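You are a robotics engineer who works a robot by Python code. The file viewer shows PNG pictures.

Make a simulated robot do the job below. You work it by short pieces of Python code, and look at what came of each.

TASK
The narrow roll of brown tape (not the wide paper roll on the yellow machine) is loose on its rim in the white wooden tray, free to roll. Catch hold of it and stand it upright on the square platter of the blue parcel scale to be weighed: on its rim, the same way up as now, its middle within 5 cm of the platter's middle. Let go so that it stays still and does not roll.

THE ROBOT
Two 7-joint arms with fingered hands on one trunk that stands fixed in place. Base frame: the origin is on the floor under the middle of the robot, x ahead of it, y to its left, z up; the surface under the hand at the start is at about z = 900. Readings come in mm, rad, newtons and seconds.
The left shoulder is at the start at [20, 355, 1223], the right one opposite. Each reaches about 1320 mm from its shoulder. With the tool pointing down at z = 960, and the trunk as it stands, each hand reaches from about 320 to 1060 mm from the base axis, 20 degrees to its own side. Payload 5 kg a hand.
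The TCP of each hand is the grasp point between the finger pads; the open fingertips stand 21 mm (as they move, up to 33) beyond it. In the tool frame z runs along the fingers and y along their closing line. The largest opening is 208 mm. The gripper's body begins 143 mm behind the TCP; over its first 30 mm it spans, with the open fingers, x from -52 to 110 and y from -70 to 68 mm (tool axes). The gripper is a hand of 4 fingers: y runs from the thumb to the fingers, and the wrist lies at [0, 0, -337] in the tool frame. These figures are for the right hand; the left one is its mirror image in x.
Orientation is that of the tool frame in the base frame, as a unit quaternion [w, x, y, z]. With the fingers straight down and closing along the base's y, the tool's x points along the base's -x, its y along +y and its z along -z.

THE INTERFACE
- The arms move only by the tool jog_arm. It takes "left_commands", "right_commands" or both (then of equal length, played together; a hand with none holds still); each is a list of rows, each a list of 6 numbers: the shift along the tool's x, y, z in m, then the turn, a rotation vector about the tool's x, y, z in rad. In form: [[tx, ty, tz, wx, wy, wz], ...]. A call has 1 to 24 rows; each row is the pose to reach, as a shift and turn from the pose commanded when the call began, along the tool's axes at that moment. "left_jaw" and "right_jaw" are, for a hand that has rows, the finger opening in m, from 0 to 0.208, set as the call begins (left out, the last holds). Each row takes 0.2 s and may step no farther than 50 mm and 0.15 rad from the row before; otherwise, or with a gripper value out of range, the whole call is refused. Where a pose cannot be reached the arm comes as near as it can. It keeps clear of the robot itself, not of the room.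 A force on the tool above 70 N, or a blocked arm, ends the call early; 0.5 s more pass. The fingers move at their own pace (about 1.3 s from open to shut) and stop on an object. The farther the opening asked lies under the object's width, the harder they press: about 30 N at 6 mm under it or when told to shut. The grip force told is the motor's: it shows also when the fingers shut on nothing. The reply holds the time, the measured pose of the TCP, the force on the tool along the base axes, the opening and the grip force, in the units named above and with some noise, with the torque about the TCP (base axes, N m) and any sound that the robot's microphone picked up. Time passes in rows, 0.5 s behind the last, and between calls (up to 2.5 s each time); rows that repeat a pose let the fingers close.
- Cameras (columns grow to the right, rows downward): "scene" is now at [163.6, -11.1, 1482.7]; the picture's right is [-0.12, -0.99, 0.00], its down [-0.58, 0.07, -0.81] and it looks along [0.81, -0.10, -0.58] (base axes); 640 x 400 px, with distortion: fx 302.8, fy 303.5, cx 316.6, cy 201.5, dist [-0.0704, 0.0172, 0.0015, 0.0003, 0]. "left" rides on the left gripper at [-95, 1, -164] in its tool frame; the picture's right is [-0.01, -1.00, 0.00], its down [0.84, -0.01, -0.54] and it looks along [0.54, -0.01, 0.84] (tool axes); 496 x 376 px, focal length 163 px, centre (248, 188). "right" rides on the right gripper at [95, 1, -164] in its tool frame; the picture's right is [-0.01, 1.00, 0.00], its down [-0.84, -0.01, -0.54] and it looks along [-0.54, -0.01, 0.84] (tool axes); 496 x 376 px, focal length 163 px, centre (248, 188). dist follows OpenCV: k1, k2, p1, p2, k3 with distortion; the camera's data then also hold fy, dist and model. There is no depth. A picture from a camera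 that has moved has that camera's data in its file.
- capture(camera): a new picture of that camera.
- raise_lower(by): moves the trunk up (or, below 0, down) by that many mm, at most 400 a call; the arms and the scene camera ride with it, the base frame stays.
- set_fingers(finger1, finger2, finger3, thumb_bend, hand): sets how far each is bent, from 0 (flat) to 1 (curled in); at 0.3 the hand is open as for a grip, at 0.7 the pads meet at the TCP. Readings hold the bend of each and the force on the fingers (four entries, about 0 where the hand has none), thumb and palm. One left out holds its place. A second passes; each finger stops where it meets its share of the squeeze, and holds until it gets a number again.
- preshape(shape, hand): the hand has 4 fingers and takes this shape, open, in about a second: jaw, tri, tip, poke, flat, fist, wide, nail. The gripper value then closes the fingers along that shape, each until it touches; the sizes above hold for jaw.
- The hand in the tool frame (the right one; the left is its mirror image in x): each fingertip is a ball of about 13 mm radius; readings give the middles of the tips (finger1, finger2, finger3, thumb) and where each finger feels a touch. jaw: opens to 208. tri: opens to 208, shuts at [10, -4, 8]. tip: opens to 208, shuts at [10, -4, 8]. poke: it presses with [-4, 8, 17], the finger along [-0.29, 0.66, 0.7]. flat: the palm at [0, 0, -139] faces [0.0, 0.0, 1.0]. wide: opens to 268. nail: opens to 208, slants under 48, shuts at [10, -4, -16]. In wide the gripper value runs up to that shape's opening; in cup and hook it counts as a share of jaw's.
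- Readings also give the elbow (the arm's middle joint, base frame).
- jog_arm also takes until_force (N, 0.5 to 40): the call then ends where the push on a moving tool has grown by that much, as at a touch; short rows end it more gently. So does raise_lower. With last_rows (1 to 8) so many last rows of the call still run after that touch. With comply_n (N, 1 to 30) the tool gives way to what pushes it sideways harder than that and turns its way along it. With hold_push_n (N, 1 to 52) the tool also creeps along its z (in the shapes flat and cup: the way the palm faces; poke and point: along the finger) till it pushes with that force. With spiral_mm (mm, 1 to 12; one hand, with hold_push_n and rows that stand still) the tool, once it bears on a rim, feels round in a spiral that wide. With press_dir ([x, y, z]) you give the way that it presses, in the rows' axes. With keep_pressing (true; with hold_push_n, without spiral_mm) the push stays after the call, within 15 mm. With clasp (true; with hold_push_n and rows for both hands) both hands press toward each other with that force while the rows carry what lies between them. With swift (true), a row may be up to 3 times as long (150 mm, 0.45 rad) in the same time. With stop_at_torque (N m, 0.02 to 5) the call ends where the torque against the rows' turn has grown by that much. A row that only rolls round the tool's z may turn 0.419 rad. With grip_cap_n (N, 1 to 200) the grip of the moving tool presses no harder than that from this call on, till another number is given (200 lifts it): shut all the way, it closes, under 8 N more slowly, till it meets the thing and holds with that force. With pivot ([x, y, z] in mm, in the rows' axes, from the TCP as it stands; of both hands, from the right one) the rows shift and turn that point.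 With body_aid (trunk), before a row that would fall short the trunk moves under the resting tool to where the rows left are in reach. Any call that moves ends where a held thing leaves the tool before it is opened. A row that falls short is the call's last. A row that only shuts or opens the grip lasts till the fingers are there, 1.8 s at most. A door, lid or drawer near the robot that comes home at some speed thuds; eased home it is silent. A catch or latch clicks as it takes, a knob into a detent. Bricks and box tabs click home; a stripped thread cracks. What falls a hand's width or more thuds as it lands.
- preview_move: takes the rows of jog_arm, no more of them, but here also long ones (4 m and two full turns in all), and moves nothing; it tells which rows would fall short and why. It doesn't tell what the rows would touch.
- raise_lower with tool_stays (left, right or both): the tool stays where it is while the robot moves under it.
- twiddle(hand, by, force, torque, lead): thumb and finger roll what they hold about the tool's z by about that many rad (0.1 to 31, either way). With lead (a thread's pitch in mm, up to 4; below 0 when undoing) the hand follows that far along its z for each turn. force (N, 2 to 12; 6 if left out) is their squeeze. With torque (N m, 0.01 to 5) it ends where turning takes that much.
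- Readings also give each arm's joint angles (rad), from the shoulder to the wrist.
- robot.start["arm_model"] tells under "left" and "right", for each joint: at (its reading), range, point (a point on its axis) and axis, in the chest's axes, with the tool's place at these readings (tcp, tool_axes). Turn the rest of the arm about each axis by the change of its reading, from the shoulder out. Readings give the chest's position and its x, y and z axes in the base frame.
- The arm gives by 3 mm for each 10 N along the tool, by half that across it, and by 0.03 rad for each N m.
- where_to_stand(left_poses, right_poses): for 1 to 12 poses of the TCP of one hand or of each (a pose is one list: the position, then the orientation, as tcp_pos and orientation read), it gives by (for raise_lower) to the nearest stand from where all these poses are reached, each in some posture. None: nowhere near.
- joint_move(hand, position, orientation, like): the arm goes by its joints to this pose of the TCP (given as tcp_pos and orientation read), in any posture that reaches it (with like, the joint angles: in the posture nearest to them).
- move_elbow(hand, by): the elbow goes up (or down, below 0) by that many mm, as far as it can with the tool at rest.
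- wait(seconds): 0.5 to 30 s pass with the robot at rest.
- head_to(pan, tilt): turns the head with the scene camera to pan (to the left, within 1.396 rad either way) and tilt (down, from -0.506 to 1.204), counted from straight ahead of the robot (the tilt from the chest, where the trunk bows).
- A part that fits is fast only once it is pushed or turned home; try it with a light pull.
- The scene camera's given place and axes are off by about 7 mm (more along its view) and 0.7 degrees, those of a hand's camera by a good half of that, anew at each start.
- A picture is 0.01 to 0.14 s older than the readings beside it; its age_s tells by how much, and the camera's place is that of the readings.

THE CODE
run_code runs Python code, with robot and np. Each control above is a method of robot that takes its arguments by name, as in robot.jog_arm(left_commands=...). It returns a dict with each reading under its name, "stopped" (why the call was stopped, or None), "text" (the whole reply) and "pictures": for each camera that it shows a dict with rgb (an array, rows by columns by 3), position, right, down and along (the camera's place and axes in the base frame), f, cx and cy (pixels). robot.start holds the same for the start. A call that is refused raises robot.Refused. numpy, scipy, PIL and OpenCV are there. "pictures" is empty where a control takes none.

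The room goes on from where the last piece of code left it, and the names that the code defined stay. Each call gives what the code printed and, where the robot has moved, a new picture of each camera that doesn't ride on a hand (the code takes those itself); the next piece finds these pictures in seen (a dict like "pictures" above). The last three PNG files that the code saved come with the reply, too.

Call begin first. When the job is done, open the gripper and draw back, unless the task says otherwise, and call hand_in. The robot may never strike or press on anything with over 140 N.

Request:
begin()

```text
The code runs in /workdir/runs/start0.
clock: 0.0
left_tcp_pos: [524.3, 228.3, 1225.3]
left_orientation: [0.0, 0.031, 1.0, 0.0]
left_ft_force: [0.4, 0.2, 0.2]
left_torque: [0.01, 0.02, 0.04]
left_opening: 207.7
left_grip_force: 0.0
left_shape: jaw
left_bend: [0.3, 0.3, 0.3, 0.3]
left_finger forces: [0.0, 0.1, 0.0, 0.0, 0.1, 0.0]
left_fingertips: [[-28.8, 117.0, 8.4], [28.7, 117.2, 8.1], [28.8, -117.0, 8.0], [-28.5, -117.4, 8.0]]
left_joint angles: [2.779, 0.485, -2.365, 1.929, 2.525, -1.326, 2.381]
left_elbow: [208.6, 569.4, 1645.5]
right_tcp_pos: [487.0, -299.3, 1230.4]
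right_orientation: [0.0, 0.032, 0.999, 0.0]
right_ft_force: [-0.1, 0.1, 0.5]
right_torque: [0.02, 0.01, -0.01]
right_opening: 207.9
right_grip_force: 0.1
right_shape: jaw
right_bend: [0.3, 0.3, 0.3, 0.3]
right_finger forces: [0.1, 0.1, 0.1, 0.0, 0.0, 0.1]
right_fingertips: [[29.1, 116.7, 9.0], [-29.5, 116.4, 9.8], [-29.2, -115.8, 8.9], [29.5, -117.4, 8.0]]
right_joint angles: [-0.274, 2.51, 0.726, 2.026, -0.663, 1.384, 2.489]
right_elbow: [162.5, -636.2, 1623.8]
trunk travel left (down, up): [-601.0, 20.0]
chest position: [0.5, 0.7, 1223.8]
chest axes: [[1.0, 0.0, 0.0], [0.0, 1.0, 0.0], [0.0, 0.0, 1.0]]
head pan, tilt: [-0.119, 0.623]
at 0 s; pictures: scene
```

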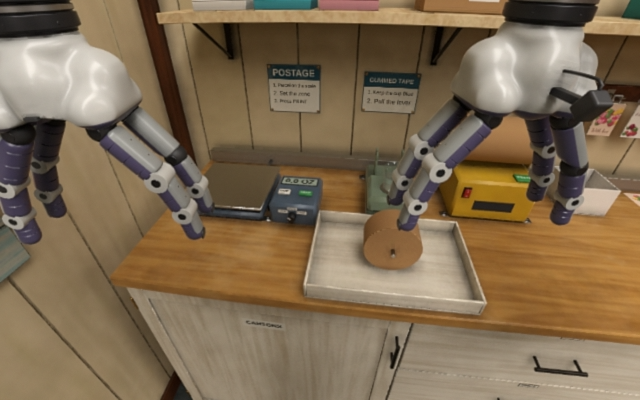

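```python
from PIL import Image
import numpy as np
print(robot.start.keys())
def save(p,name,scale=2,crop=None):
    im=Image.fromarray(np.asarray(p['rgb']).astype(np.uint8))
    if crop: im=im.crop(crop)
    im=im.resize((int(im.width*scale),int(im.height*scale)),Image.LANCZOS); im.save(name)
r=robot.capture(camera='scene'); print(r.keys()); print(r['text']); p=r['pictures']['scene']; print({k:v for k,v in p.items() if k!='rgb'})
save(p,'s.png',2.5)
r=robot.capture(camera='left'); pl=r['pictures']['left']; save(pl,'l.png'); print(r['text'])
r=robot.capture(camera='right'); pr=r['pictures']['right']; save(pr,'r.png'); print(r['text'])
```

```text
dict_keys(['stopped', 'text', 'clock', 'left_tcp_pos', 'left_orientation', 'left_ft_force', 'left_torque', 'left_opening', 'left_grip_force', 'left_shape', 'left_bend', 'left_finger forces', 'left_fingertips', 'left_joint angles', 'left_elbow', 'right_tcp_pos', 'right_orientation', 'right_ft_force', 'right_torque', 'right_opening', 'right_grip_force', 'right_shape', 'right_bend', 'right_finger forces', 'right_fingertips', 'right_joint angles', 'right_elbow', 'trunk travel left (down, up)', 'chest position', 'chest axes', 'head pan, tilt', 'pictures', 'arm_model'])
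dict_keys(['stopped', 'text', 'taken', 'pictures'])
taken
{'position': array([ 163.6,  -11.1, 1482.7]), 'right': array([-0.118, -0.993,  0.   ]), 'down': array([-0.5797,  0.0689, -0.8119]), 'along': array([ 0.8063, -0.0958, -0.5837]), 'f': 302.8, 'cx': 316.6, 'cy': 201.5, 'fy': 303.5, 'dist': array([-0.0704,  0.0172,  0.0015,  0.0003,  0.    ]), 'model': 'radial', 'age_s': 0.048}
taken
taken
at 0 s; pictures: s.png, l.png, r.png
```

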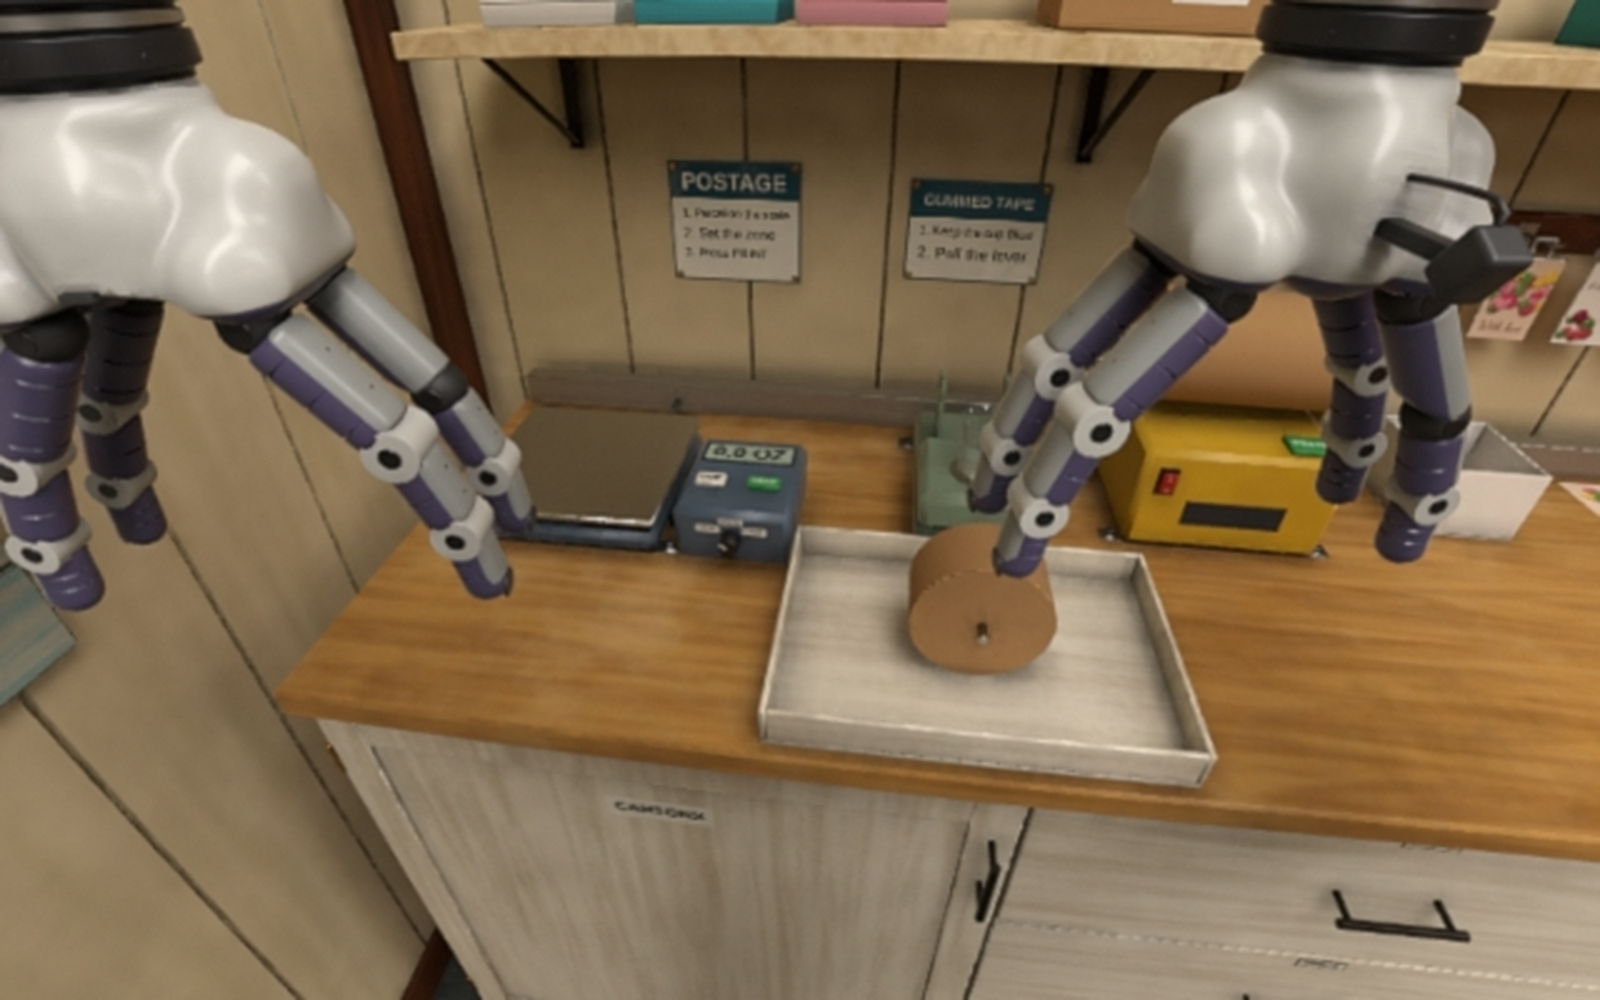

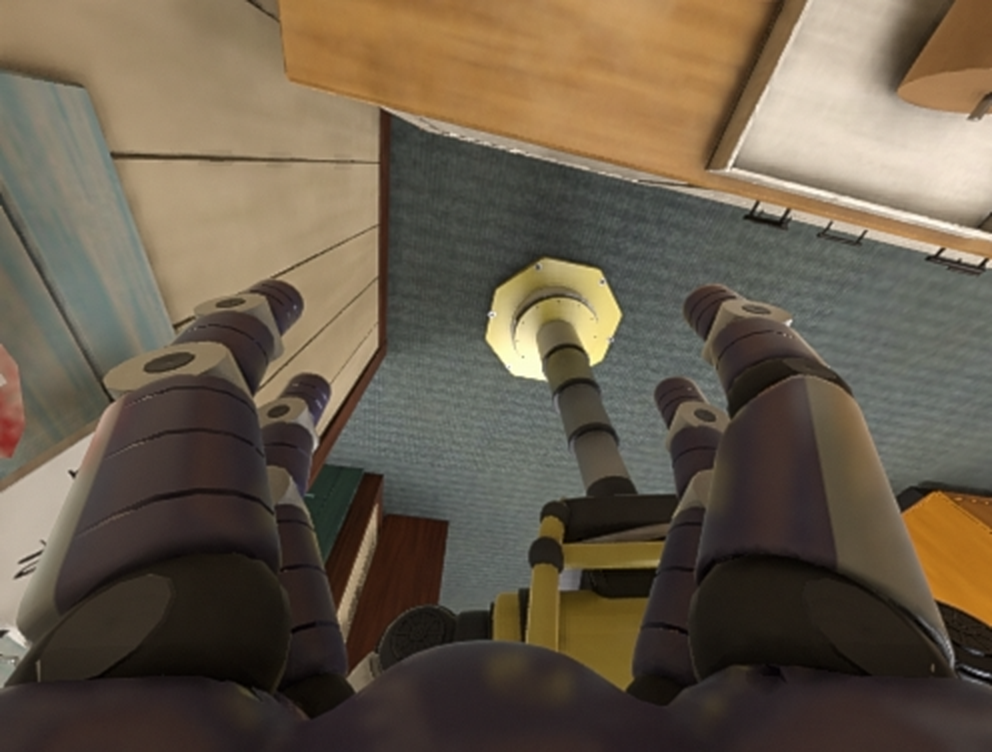

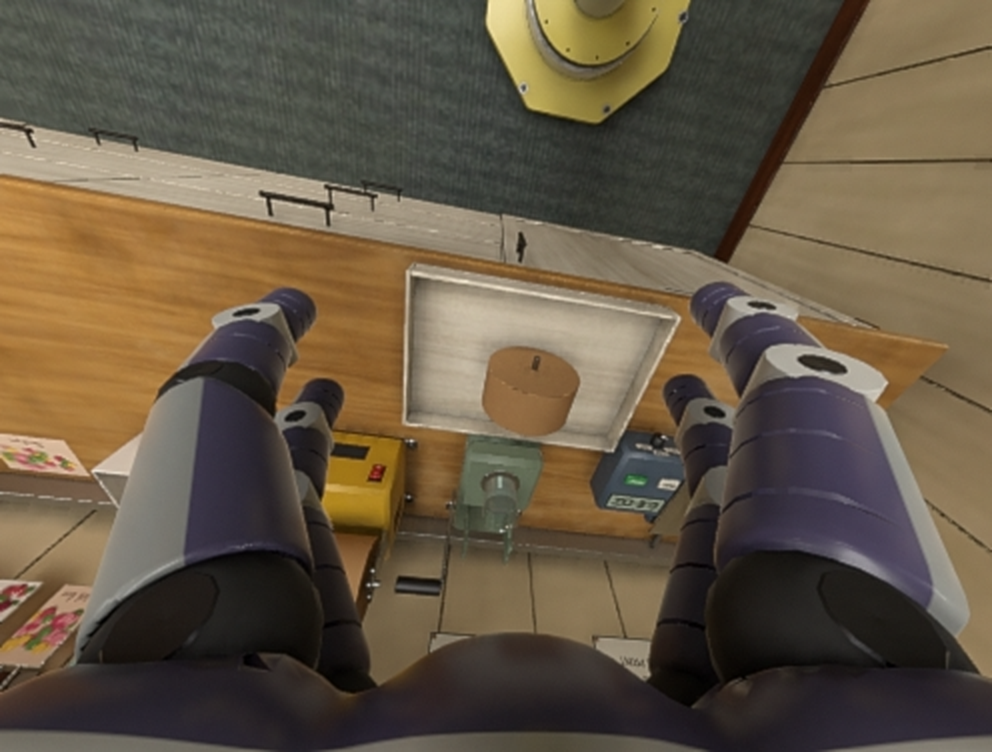

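```python
ims=[]
for i in range(6):
    w=robot.wait(seconds=0.5)
    p=robot.capture(camera='scene')['pictures']['scene']
    ims.append(p['rgb'][190:330,290:500]); print(w['clock'])
m=np.vstack([np.hstack(ims[:3]),np.hstack(ims[3:])])
Image.fromarray(m).resize((m.shape[1]*2,m.shape[0]*2),Image.LANCZOS).save('m.png')
pr=robot.capture(camera='right')['pictures']['right']; save(pr,'r.png',6,(180,110,370,290))
print({k:v for k,v in pr.items() if k!='rgb'})
print(robot.start['arm_model'])
```

```text
0.5
1.0
1.5
2.0
2.5
3.1
{'position': array([ 392.1, -292.3, 1395.4]), 'right': array([0.0804, 0.9968, 0.0013]), 'down': array([ 0.8393, -0.0684,  0.5394]), 'along': array([ 0.5378, -0.0423, -0.8421]), 'f': 163.1, 'cx': 248.0, 'cy': 188.0, 'age_s': 0.028}
{'left': {'at': [2.77787, 0.48468, -2.36544, 1.92929, 2.52636, -1.32628, 2.38098], 'range': [[-1.15192, 2.96706], [-0.40143, 2.56563], [-2.56563, 2.56563], [0.03491, 2.51327], [-2.86234, 2.86234], [-2.00713, 2.00713], [-3.00197, 3.00197]], 'point': [[20.0, 268.6, 0.0], [20.0, 355.3, 0.0], [68.2, 426.5, 126.4], [209.5, 569.7, 423.3], [324.5, 465.9, 416.3], [523.7, 227.9, 338.9], [523.7, 227.9, 283.9]], 'axis': [[0.0, -1.0, 0.0], [-0.9346, 0.0, 0.3557], [-0.3148, -0.466, -0.8269], [0.5364, 0.6314, -0.56], [-0.6229, 0.7439, 0.2421], [-0.7667, -0.642, 0.0], [0.0, 0.0, 1.0]], 'slides': [False, False, False, False, False, False, False], 'tcp': [523.7, 227.9, 1.7], 'tool_axes': [[-0.998, 0.0635, 0.0], [0.0635, 0.998, 0.0], [0.0, 0.0, -1.0]]}, 'right': {'at': [-0.27367, 2.50996, 0.72553, 2.02563, -0.66323, 1.38457, 2.48866], 'range': [[-1.15192, 2.96706], [-0.40143, 2.56563], [-2.56563, 2.56563], [0.03491, 2.51327], [-2.86234, 2.86234], [-2.00713, 2.00713], [-3.00197, 3.00197]], 'point': [[20.0, -268.6, 0.0], [20.0, -355.3, 0.0], [53.4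, -445.6, 118.8], [161.9, -636.3, 402.4], [280.0, -535.9, 403.5], [486.8, -299.0, 344.6], [486.8, -299.0, 289.6]], 'axis': [[0.0, -1.0, 0.0], [-0.9628, 0.0, 0.2704], [0.2182, -0.5905, 0.777], [-0.5193, 0.6038, 0.6047], [0.6464, 0.7404, -0.1843], [-0.7534, 0.6575, -0.0006], [0.0011, 0.0004, -1.0]], 'slides': [False, False, False, False, False, False, False], 'tcp': [487.1, -298.9, 7.4], 'tool_axes': [[-0.9979, 0.0646, -0.001], [0.0646, 0.9979, 0.0004], [0.0011, 0.0004, -1.0]]}}
at 3 s; pictures: scene, m.png, r.png
```

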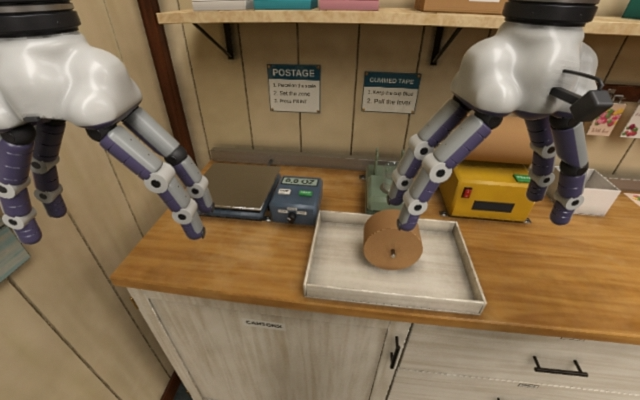

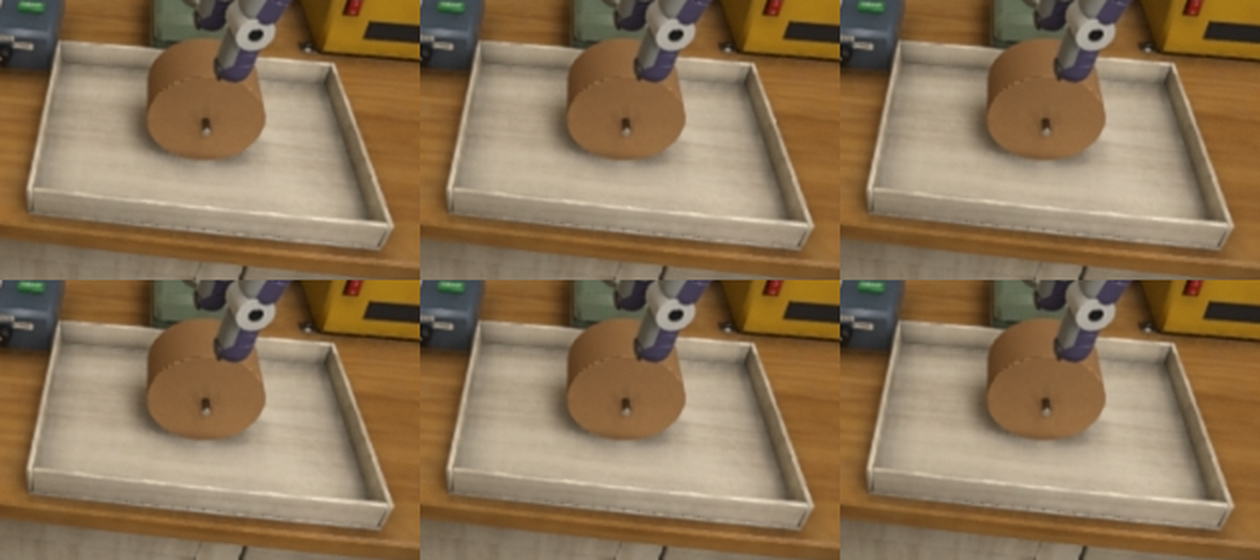

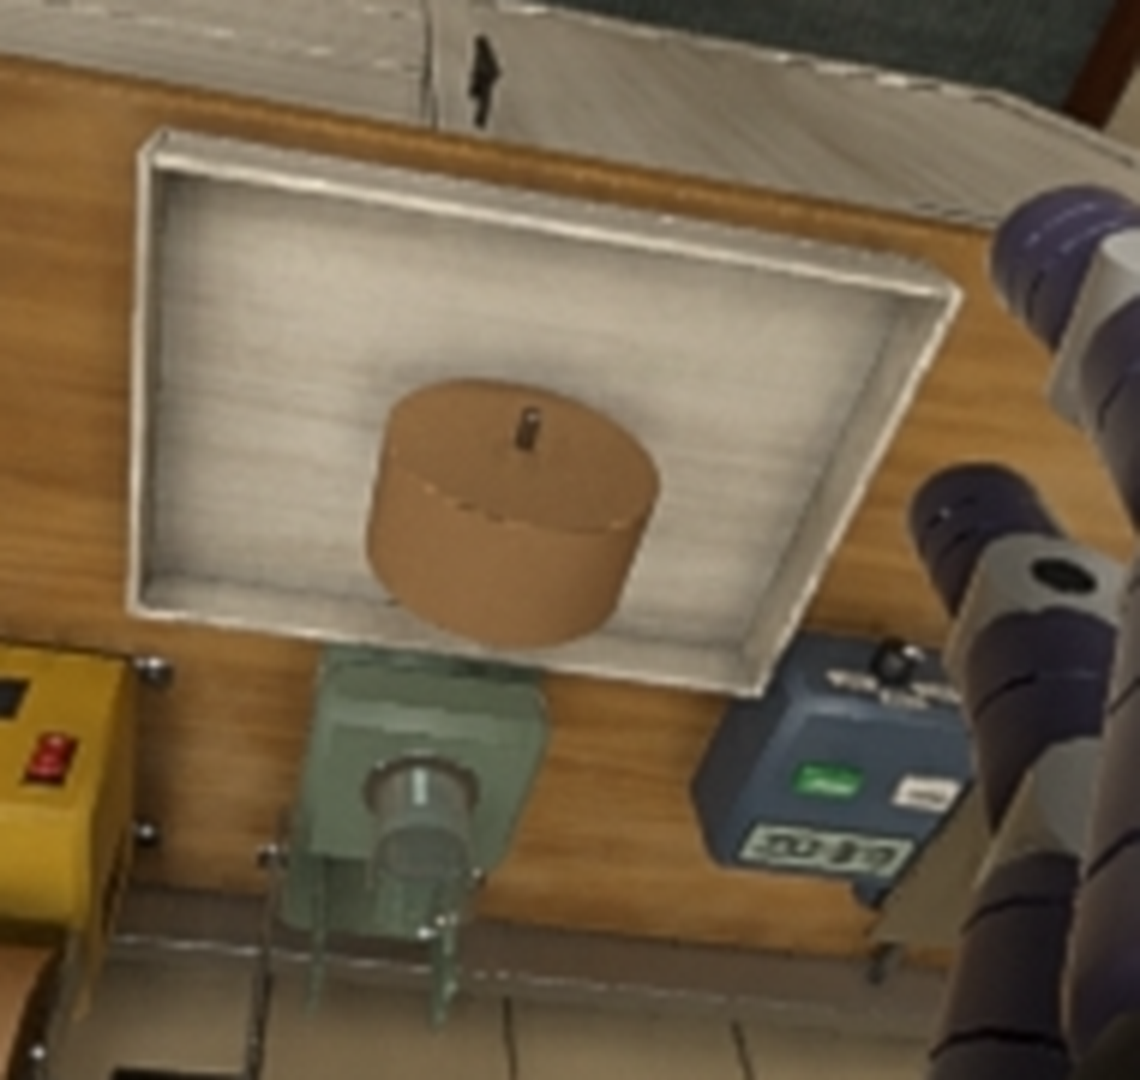

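```python
import cv2
from scipy.spatial.transform import Rotation as Rot
def ray(p,u,v):
    if 'dist' in p:
        K=np.array([[p['f'],0,p['cx']],[0,p.get('fy',p['f']),p['cy']],[0,0,1]])
        x,y=cv2.undistortPoints(np.array([[[u,v]]],float),K,np.array(p['dist'],float))[0,0]
    else:
        x=(u-p['cx'])/p['f']; y=(v-p['cy'])/p['f']
    d=x*np.array(p['right'])+y*np.array(p['down'])+np.array(p['along'])
    return np.array(p['position'],float), d/np.linalg.norm(d)
def onz(p,u,v,z):
    o,d=ray(p,u,v); return o+d*(z-o[2])/d[2]
def tri(*obs):
    A=np.zeros((3,3));b=np.zeros(3);rs=[]
    for p,u,v in obs:
        o,d=ray(p,u,v);M=np.eye(3)-np.outer(d,d);A+=M;b+=M@o;rs.append((o,M))
    X=np.linalg.solve(A,b); return X.round(1),[round(float(np.linalg.norm(M@(X-o))),1) for o,M in rs]
def proj(p,X):
    X=np.atleast_2d(X)-np.array(p['position'])
    c=np.stack([X@np.array(p['right']),X@np.array(p['down']),X@np.array(p['along'])],1)
    K=np.array([[p['f'],0,p['cx']],[0,p.get('fy',p['f']),p['cy']],[0,0,1]])
    return cv2.projectPoints(c,np.zeros(3),np.zeros(3),K,np.array(p.get('dist',np.zeros(5)),float))[0][:,0]
ps=p
S=lambda x,y:(ps,x/2.5-.5,y/2.5-.5)
Rr=lambda x,y:(pr,180+x/6-.5,110+y/6-.5)
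print('root',tri(S(982,625),Rr(525,447)))
print('tip',tri(S(983,638),Rr(532,412)))
print('tray FL',tri(S(761,710),Rr(960,292)))
print('tray FR',tri(S(1215,757),Rr(143,155)))
print('tray BL',tri(S(799,527),Rr(760,695)))
print('tray BR',tri(S(1143,554),Rr(131,612)))
print('print btn',tri(S(764,483),Rr(828,778)))
print('white btn',tri(S(711,479),Rr(925,792)))
for z in (940,950,960,970):
    print(z,[onz(*S(*q),z).round(0) for q in [(536,407),(699,416),(650,524),(490,512)]])
save(ps,'a.png',6,(180,140,340,250)); save(ps,'b.png',8,(350,195,440,285))
```

```text
root (array([ 657.8, -253.7,  966.3]), [1.4, 1.4])
tip (array([ 638.4, -249.2,  967.3]), [2.8, 2.8])
tray FL (array([601. , -35.6, 942.1]), [1.9, 1.9])
tray FR (array([ 506.3, -423. ,  933.4]), [3.9, 3.9])
tray BL (array([ 875.4, -102.7,  936. ]), [1.4, 1.4])
tray BR (array([ 784.4, -498.7,  926.1]), [2.0, 2.0])
print btn (array([916.4, -65.7, 973.2]), [0.2, 0.2])
white btn (array([932.1,  -2.5, 974.6]), [1.0, 1.0])
940 [array([1211.,  256.,  940.]), array([1152.,   10.,  940.]), array([895.,  73., 940.]), array([943., 270., 940.])]
950 [array([1192.,  251.,  950.]), array([1133.,   10.,  950.]), array([881.,  71., 950.]), array([928., 265., 950.])]
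960 [array([1173.,  246.,  960.]), array([1115.,   10.,  960.]), array([868.,  70., 960.]), array([914., 260., 960.])]
970 [array([1153.,  241.,  970.]), array([1097.,    9.,  970.]), array([854.,  68., 970.]), array([900., 255., 970.])]
at 3 s; pictures: a.png, b.png
```

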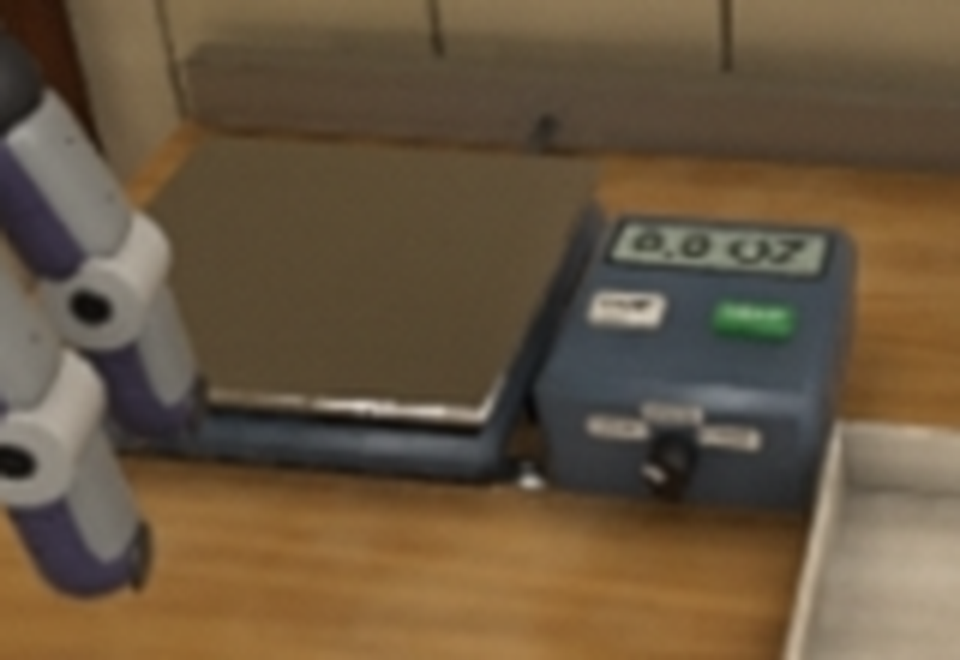

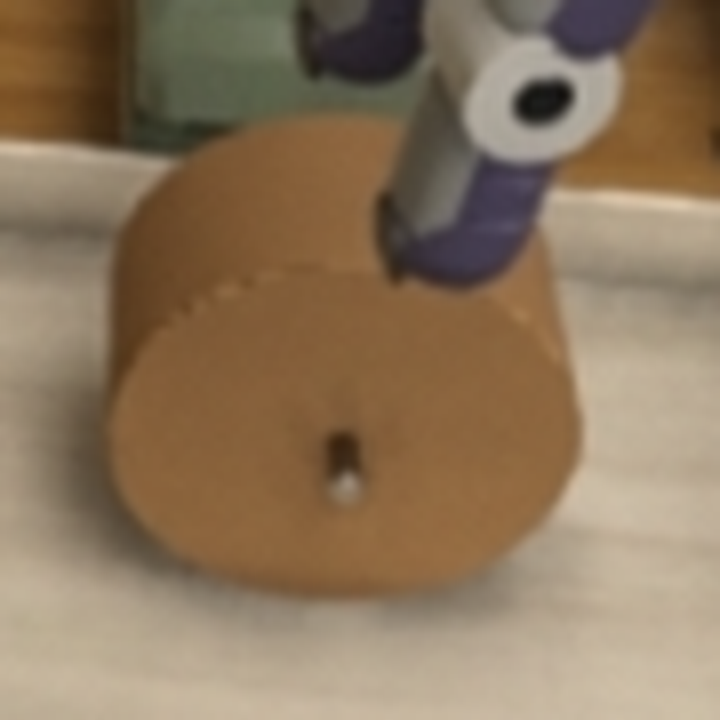

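```python
r=robot.head_to(pan=0.1,tilt=0.25); print(r['text'])
p1=robot.capture(camera='scene')['pictures']['scene']; save(p1,'a.png',2.5); print({k:v for k,v in p1.items() if k!='rgb'})
```

```text
clock: 4.3
left_tcp_pos: [524.4, 228.3, 1225.3]
left_orientation: [0.0, 0.031, 1.0, 0.0]
left_ft_force: [0.9, -0.5, 0.0]
left_torque: [-0.03, 0.01, 0.03]
left_opening: 207.7
left_grip_force: 0.0
left_shape: jaw
left_bend: [0.3, 0.3, 0.3, 0.3]
left_finger forces: [0.0, 0.0, 0.1, 0.0, 0.0, 0.0]
left_fingertips: [[-28.8, 117.0, 8.4], [28.7, 117.2, 8.1], [28.8, -117.0, 8.0], [-28.5, -117.4, 8.0]]
left_joint angles: [2.779, 0.485, -2.365, 1.929, 2.527, -1.326, 2.381]
left_elbow: [208.8, 567.5, 1647.7]
right_tcp_pos: [487.1, -299.3, 1230.4]
right_orientation: [0.0, 0.032, 0.999, 0.0]
right_ft_force: [0.4, -0.4, 0.3]
right_torque: [0.0, -0.01, 0.01]
right_opening: 207.9
right_grip_force: 0.1
right_shape: jaw
right_bend: [0.3, 0.3, 0.3, 0.3]
right_finger forces: [0.0, 0.1, 0.0, 0.0, 0.1, 0.1]
right_fingertips: [[29.1, 116.7, 9.0], [-29.5, 116.4, 9.8], [-29.2, -115.8, 8.9], [29.5, -117.4, 8.0]]
right_joint angles: [-0.274, 2.51, 0.726, 2.026, -0.663, 1.384, 2.489]
right_elbow: [162.5, -636.2, 1623.8]
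trunk travel left (down, up): [-601.0, 20.0]
chest position: [0.5, 0.7, 1223.8]
chest axes: [[1.0, 0.0, 0.0], [0.0, 1.0, 0.0], [0.0, 0.0, 1.0]]
head pan, tilt: [0.099, 0.25]
{'position': array([ 170.8,   10. , 1519.7]), 'right': array([ 0.0991, -0.9951,  0.    ]), 'down': array([-0.2458, -0.0245, -0.969 ]), 'along': array([ 0.9642,  0.096 , -0.247 ]), 'f': 302.8, 'cx': 316.6, 'cy': 201.5, 'fy': 303.5, 'dist': array([-0.0704,  0.0172,  0.0015,  0.0003,  0.    ]), 'model': 'radial', 'age_s': 0.039}
at 4 s; pictures: scene, a.png
```

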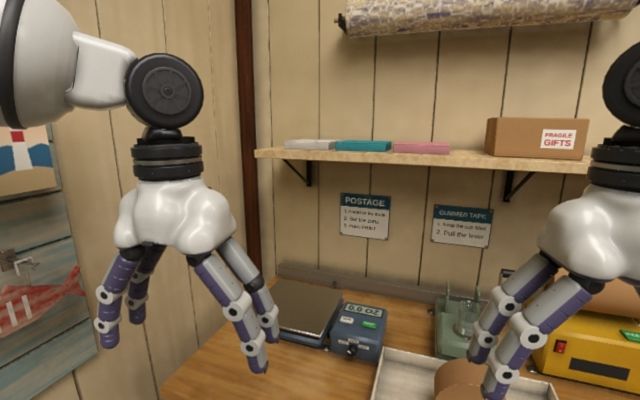

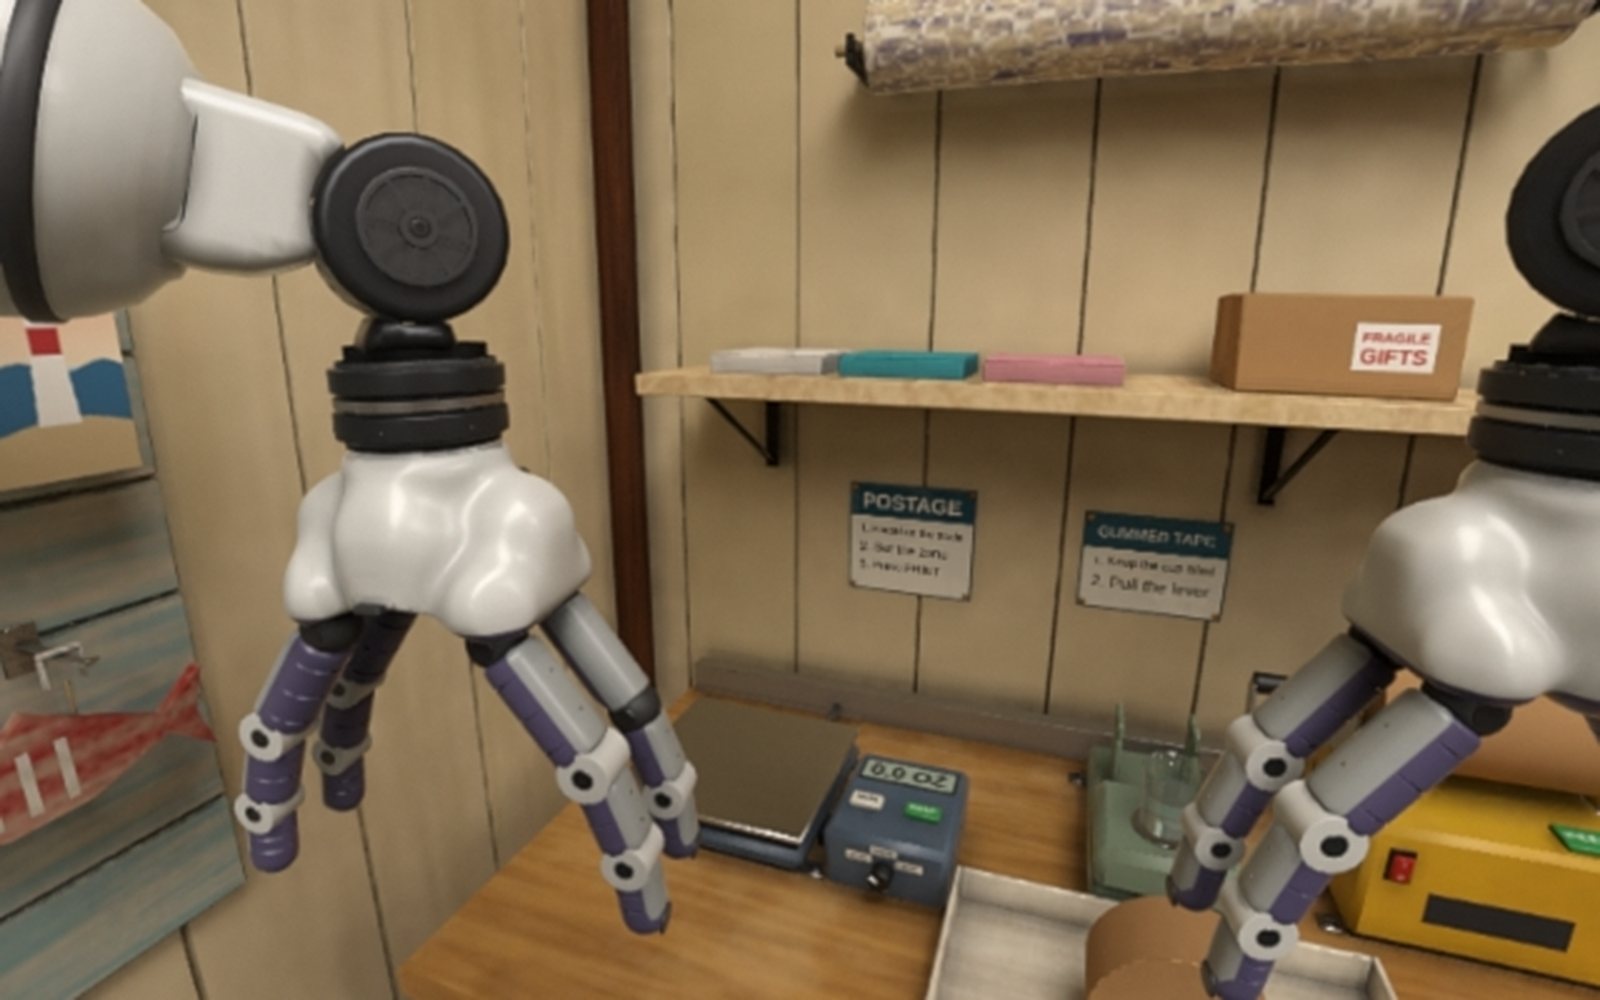

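```python
print('left wall',onz(pl,385/2,112/2,0),onz(pl,385/2,348/2,0))
S1=lambda x,y:(p1,x/2.5-.5,y/2.5-.5)
print('counter corners',onz(*S(278,692),900),onz(*S(527,403),900),onz(*S(930,418),900))
print('shelf corner',tri(S(392,33),S1(637,376)))
n=np.array([0.971,-0.237,0])
wall=onz(*S(527,403),900)@n; print('wall d',wall)
def onplane(o_d,n,d0):
    o,d=o_d; return o+d*(d0-o@n)/(d@n)
print('bracket top',onplane(ray(*S1(773,403)),n,wall),'shelf back',onplane(ray(*S1(700,367)),n,wall))
for z in (1400,1420,1440): print(z,onz(*S1(637,376),z),onz(*S1(1200,397),z),onz(*S(392,33),z))
def toolR(yaw,tilt,camup):
    h=np.array([np.cos(np.radians(yaw)),np.sin(np.radians(yaw)),0]);t=np.radians(tilt)
    z=h*np.sin(t)+np.array([0,0,-np.cos(t)]); x=h*np.cos(t)+np.array([0,0,np.sin(t)])
    if not camup: x=-x
    return np.stack([x,np.cross(z,x),z],1)
def q_of(R):
    q=Rot.from_matrix(R).as_quat(); return [float(q[3]),float(q[0]),float(q[1]),float(q[2])]
def R_of(q): return Rot.from_quat([q[1],q[2],q[3],q[0]]).as_matrix()
for cu in (0,1):
  for tilt in (30,40,50):
    for yaw in (50,25,-14):
      r=robot.where_to_stand(right_poses=[[690,-262,972]+q_of(toolR(76,tilt,cu)),[1010,150,1020]+q_of(toolR(yaw,tilt,cu)),[1010,150,1080]+q_of(toolR(yaw,tilt,cu))])
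      print(cu,tilt,yaw,r['text'].replace('\n',' ')[:150])
```

```text
left wall [789.35627868 583.90511467   0.        ] [-87.01204519 790.42523637   0.        ]
counter corners [710.70927668 446.5937845  900.        ] [1304.73597373  293.14894817  900.        ] [1175.4867052  -349.05881454  900.        ]
shelf corner (array([1146.7,  312.1, 1439.7]), [0.9, 0.9])
wall d 1197.4223297790047
bracket top [1269.40604528  148.4005915  1391.05320593] shelf back [1297.09191661  261.83089135 1440.6353725 ]
1400 [1623.62147983  461.15279222 1400.        ] [1365.82544123 -496.77624174 1400.        ] [2070.44610047  614.0686177  1400.        ]
1420 [1380.87770709  385.77220872 1420.        ] [1166.15535915 -412.1018488  1420.        ] [1609.29831317  462.87910919 1420.        ]
1440 [1138.13393436  310.39162523 1440.        ] [ 966.48527708 -327.42745586 1440.        ] [1148.15052588  311.68960068 1440.        ]
0 30 50 by: None
0 30 25 by: None
0 30 -14 by: None
0 40 50 by: 0.0
0 40 25 by: 0.0
0 40 -14 by: None
0 50 50 by: 0.0
0 50 25 by: 0.0
0 50 -14 by: None
1 30 50 by: None
1 30 25 by: None
1 30 -14 by: None
1 40 50 by: 0.0
1 40 25 by: 0.0
1 40 -14 by: None
1 50 50 by: 0.0
1 50 25 by: 0.0
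1 50 -14 by: None
at 4 s; pictures: scene
```

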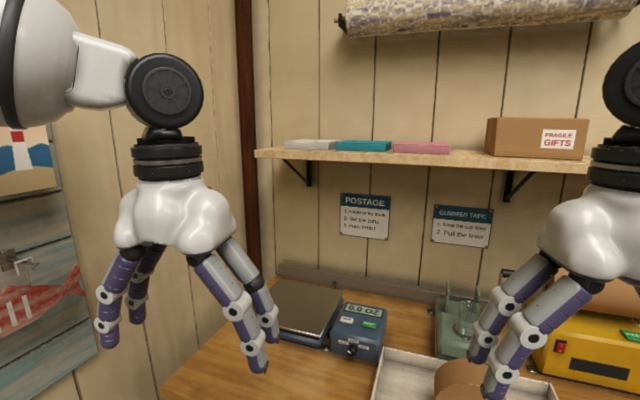

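```python
robot.head_to(pan=-1.1,tilt=0.3); pa=robot.capture(camera='scene')['pictures']['scene']; save(pa,'a.png',1.5)
robot.head_to(pan=1.1,tilt=0.3); pb=robot.capture(camera='scene')['pictures']['scene']; save(pb,'b.png',1.5)
robot.head_to(pan=-0.05,tilt=0.62)
def LR(yaw,tilt): return toolR(yaw,tilt,0)   # left hand: camera (-x) on the upper side
for tilt in (20,25,30,35):
    r=robot.where_to_stand(left_poses=[[690,-262,972]+q_of(LR(-104,tilt)),[690,-262,1150]+q_of(LR(-104,tilt)),[1025,160,1010]+q_of(LR(-14,tilt)),[1025,160,1090]+q_of(LR(-14,tilt))])
    print(tilt,r['text'])
```

```text
20 by: 0.0
25 by: 0.0
30 by: 0.0
35 by: 0.0
at 10 s; pictures: scene, a.png, b.png
```

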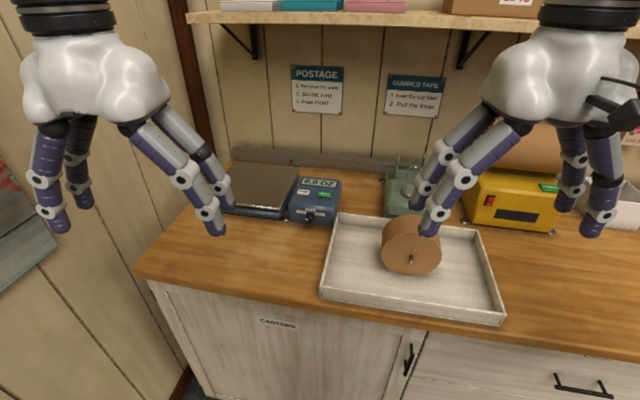

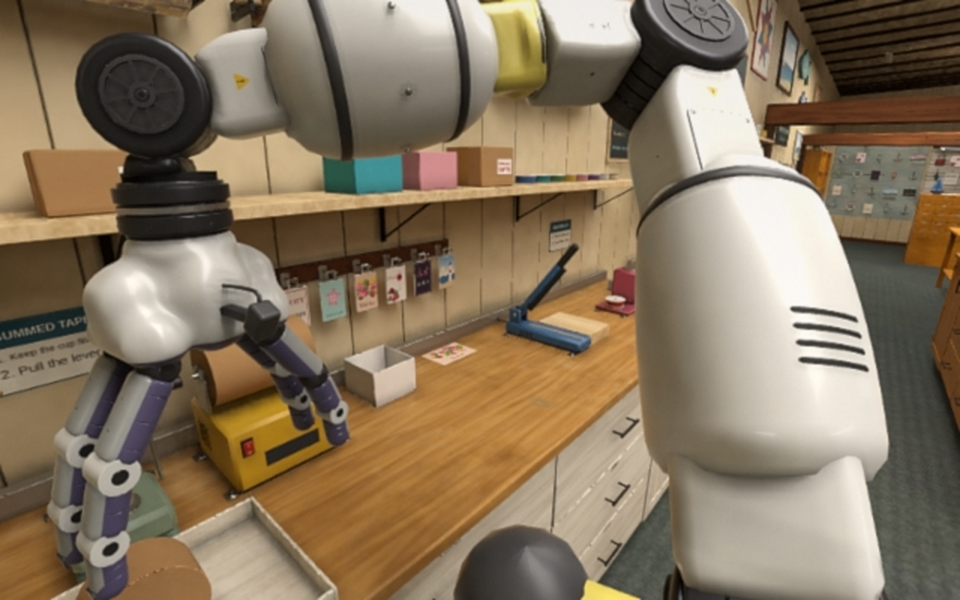

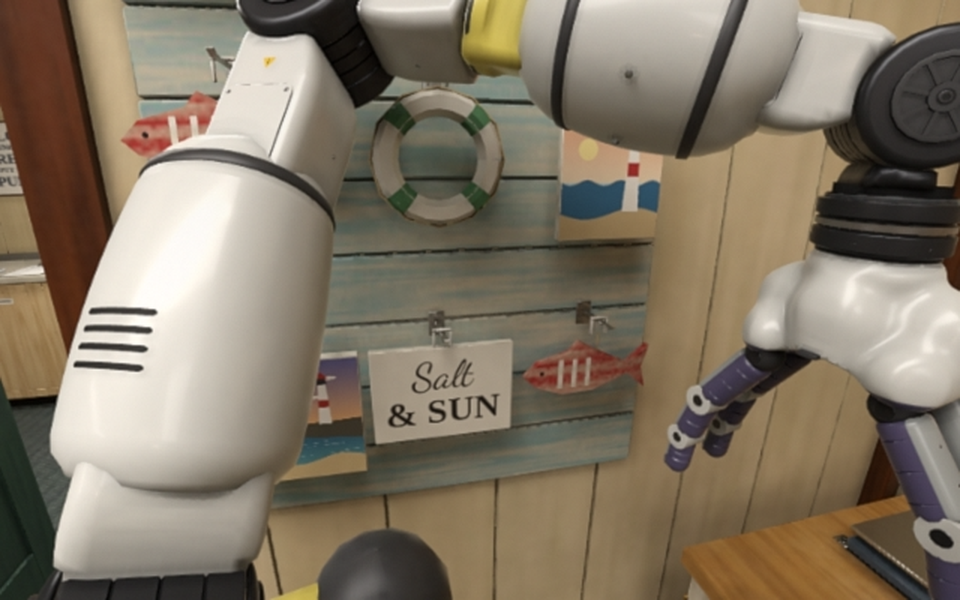

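```python
last={}
def upd(r):
    global last
    last=r; return r
def st(h,r=None):
    r=r or last
    return np.array(r[h+'_tcp_pos'],float),R_of(r[h+'_orientation'])
def show(h,r=None):
    r=r or last
    e=np.array(r[h+'_elbow'])
    print('t',r['clock'],'stop',r['stopped'],'pos',r[h+'_tcp_pos'],'q',r[h+'_orientation'],'F',r[h+'_ft_force'],'T',r[h+'_torque'],'open',r[h+'_opening'],r[h+'_grip_force'])
    print('   elbow',e,'wallgap',round(750-e[0]*.23-e[1]*.973),'j',r[h+'_joint angles'],'ff',r[h+'_finger forces'],'chest',r['chest position'])
    for l in r['text'].split('\n'):
        if any(k in l.lower() for k in ('sound','short','heard','touch')): print('   >>',l)
def rows_to(h,pos,R=None,step=25,rstep=0.08,smooth=True,frm=None):
    p0,R0=frm or st(h)
    if R is None: R=R0
    d=R0.T@(np.array(pos,float)-p0); w=Rot.from_matrix(R0.T@R).as_rotvec()
    n=max(np.linalg.norm(d)/step,np.linalg.norm(w)/rstep,1)
    n=int(np.ceil(n*(1.5 if smooth else 1))); n=min(n,24)
    s=np.arange(1,n+1)/n
    if smooth: s=3*s**2-2*s**3
    return [list(map(float,np.r_[d*k/1000,w*k])) for k in s]
def go(h,pos,R=None,step=25,rstep=0.08,smooth=True,jaw=None,**kw):
    rows=rows_to(h,pos,R,step,rstep,smooth)
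    a={h+'_commands':rows}
    if jaw is not None: a[h+'_jaw']=jaw
    r=upd(robot.jog_arm(**a,**kw)); show(h); return r
upd(robot.wait(seconds=0.5))
p0,R0=st('right')
print(robot.preview_move(right_commands=rows_to('right',[440,-560,1240]))['text'])
go('right',[440,-560,1240])
go('left',[600,130,1225])
```

```text
every row is in reach
right fingertips at the last pose, as now bent (base frame): [[418.0, -442.0, 1231.0], [476.0, -446.0, 1231.0], [461.0, -677.0, 1231.0], [403.0, -674.0, 1232.0]]
t 14.5 stop None pos [439.4, -558.8, 1241.5] q [0.0, 0.032, 0.999, 0.0] F [-0.1, -0.1, 0.0] T [-0.02, -0.02, 0.0] open 207.9 0.0
   elbow [  52.5 -802.4 1463.8] wallgap 1519 j [0.002, 2.026, 0.496, 2.018, -0.934, 1.766, 2.264] ff [0.0, 0.0, 0.0, 0.0, 0.0, 0.0] chest [0.5, 0.7, 1224.2]
t 16.6 stop stopped in row 5 (left hand): the arm was blocked; the commanded pose is now the measured one pos [536.1, 202.5, 1219.7] q [0.001, 0.029, 1.0, 0.003] F [-0.1, 0.1, 0.4] T [0.01, -0.03, -0.03] open 207.8 0.1
   elbow [ 252.6  573.6 1622.7] wallgap 134 j [2.66, 0.503, -2.227, 1.895, 2.442, -1.375, 2.489] ff [0.1, 0.0, 0.0, 0.1, 0.1, 0.0] chest [0.4, 0.7, 1223.9]
at 17 s; pictures: scene
```

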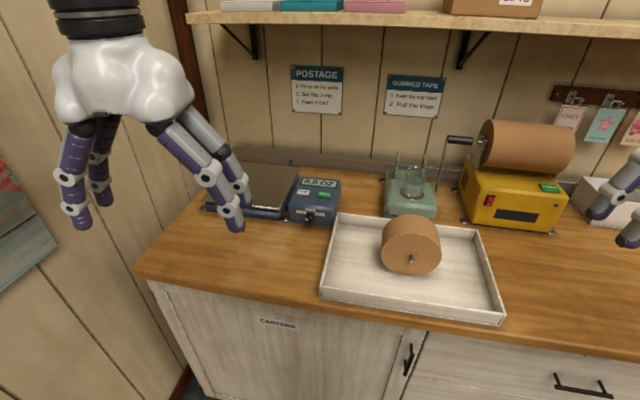

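```python
print(last['text'])
robot.head_to(pan=1.39,tilt=-0.15); pa=robot.capture(camera='scene')['pictures']['scene']; save(pa,'a.png',2)
upd(robot.head_to(pan=1.1,tilt=0.3)); pb2=robot.capture(camera='scene')['pictures']['scene']; save(pb2,'b.png',1.5)
show('left')
pl2=robot.capture(camera='left')['pictures']['left']; save(pl2,'l.png',2)
```

```text
clock: 16.6
left_tcp_pos: [536.1, 202.5, 1219.7]
left_orientation: [0.001, 0.029, 1.0, 0.003]
left_ft_force: [-0.1, 0.1, 0.4]
left_torque: [0.01, -0.03, -0.03]
left_opening: 207.8
left_grip_force: 0.1
left_shape: jaw
left_bend: [0.3, 0.3, 0.3, 0.3]
left_finger forces: [0.1, 0.0, 0.0, 0.1, 0.1, 0.0]
left_fingertips: [[-28.8, 117.0, 8.4], [28.7, 117.2, 8.1], [28.8, -117.0, 8.0], [-28.5, -117.4, 8.0]]
left_joint angles: [2.66, 0.503, -2.227, 1.895, 2.442, -1.375, 2.489]
left_elbow: [252.6, 573.6, 1622.7]
right_tcp_pos: [439.1, -558.5, 1241.2]
right_orientation: [0.001, 0.032, 0.999, -0.001]
right_ft_force: [0.0, 1.2, -0.1]
right_torque: [-0.02, -0.06, 0.01]
right_opening: 207.9
right_grip_force: 0.1
right_shape: jaw
right_bend: [0.3, 0.3, 0.3, 0.3]
right_finger forces: [0.1, 0.0, 0.1, 0.0, 0.0, 0.0]
right_fingertips: [[29.1, 116.7, 9.0], [-29.5, 116.4, 9.8], [-29.2, -115.8, 8.9], [29.5, -117.4, 8.0]]
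right_joint angles: [0.0, 2.032, 0.496, 2.019, -0.935, 1.765, 2.264]
right_elbow: [50.3, -803.5, 1464.9]
left joints allow a turn about the tool's z of: [5.934, -0.698]
the left forearm leant on something, up to 30 N
trunk travel left (down, up): [-601.0, 20.0]
chest position: [0.4, 0.7, 1223.9]
chest axes: [[1.0, -0.0003, 0.0001], [0.0003, 1.0, 0.0], [-0.0001, 0.0, 1.0]]
head pan, tilt: [-0.051, 0.62]
stops so far: 1
stopped in row 5 (left hand): the arm was blocked; the commanded pose is now the measured one
t 19.9 stop None pos [536.0, 202.6, 1219.6] q [0.0, 0.031, 1.0, 0.002] F [0.2, 0.1, -0.7] T [0.01, -0.02, 0.0] open 207.8 0.0
   elbow [ 252.6  573.6 1622.7] wallgap 134 j [2.658, 0.503, -2.225, 1.894, 2.442, -1.379, 2.487] ff [0.1, 0.1, 0.1, 0.0, 0.0, 0.1] chest [0.5, 0.7, 1223.8]
at 20 s; pictures: scene, a.png, b.png, l.png
```

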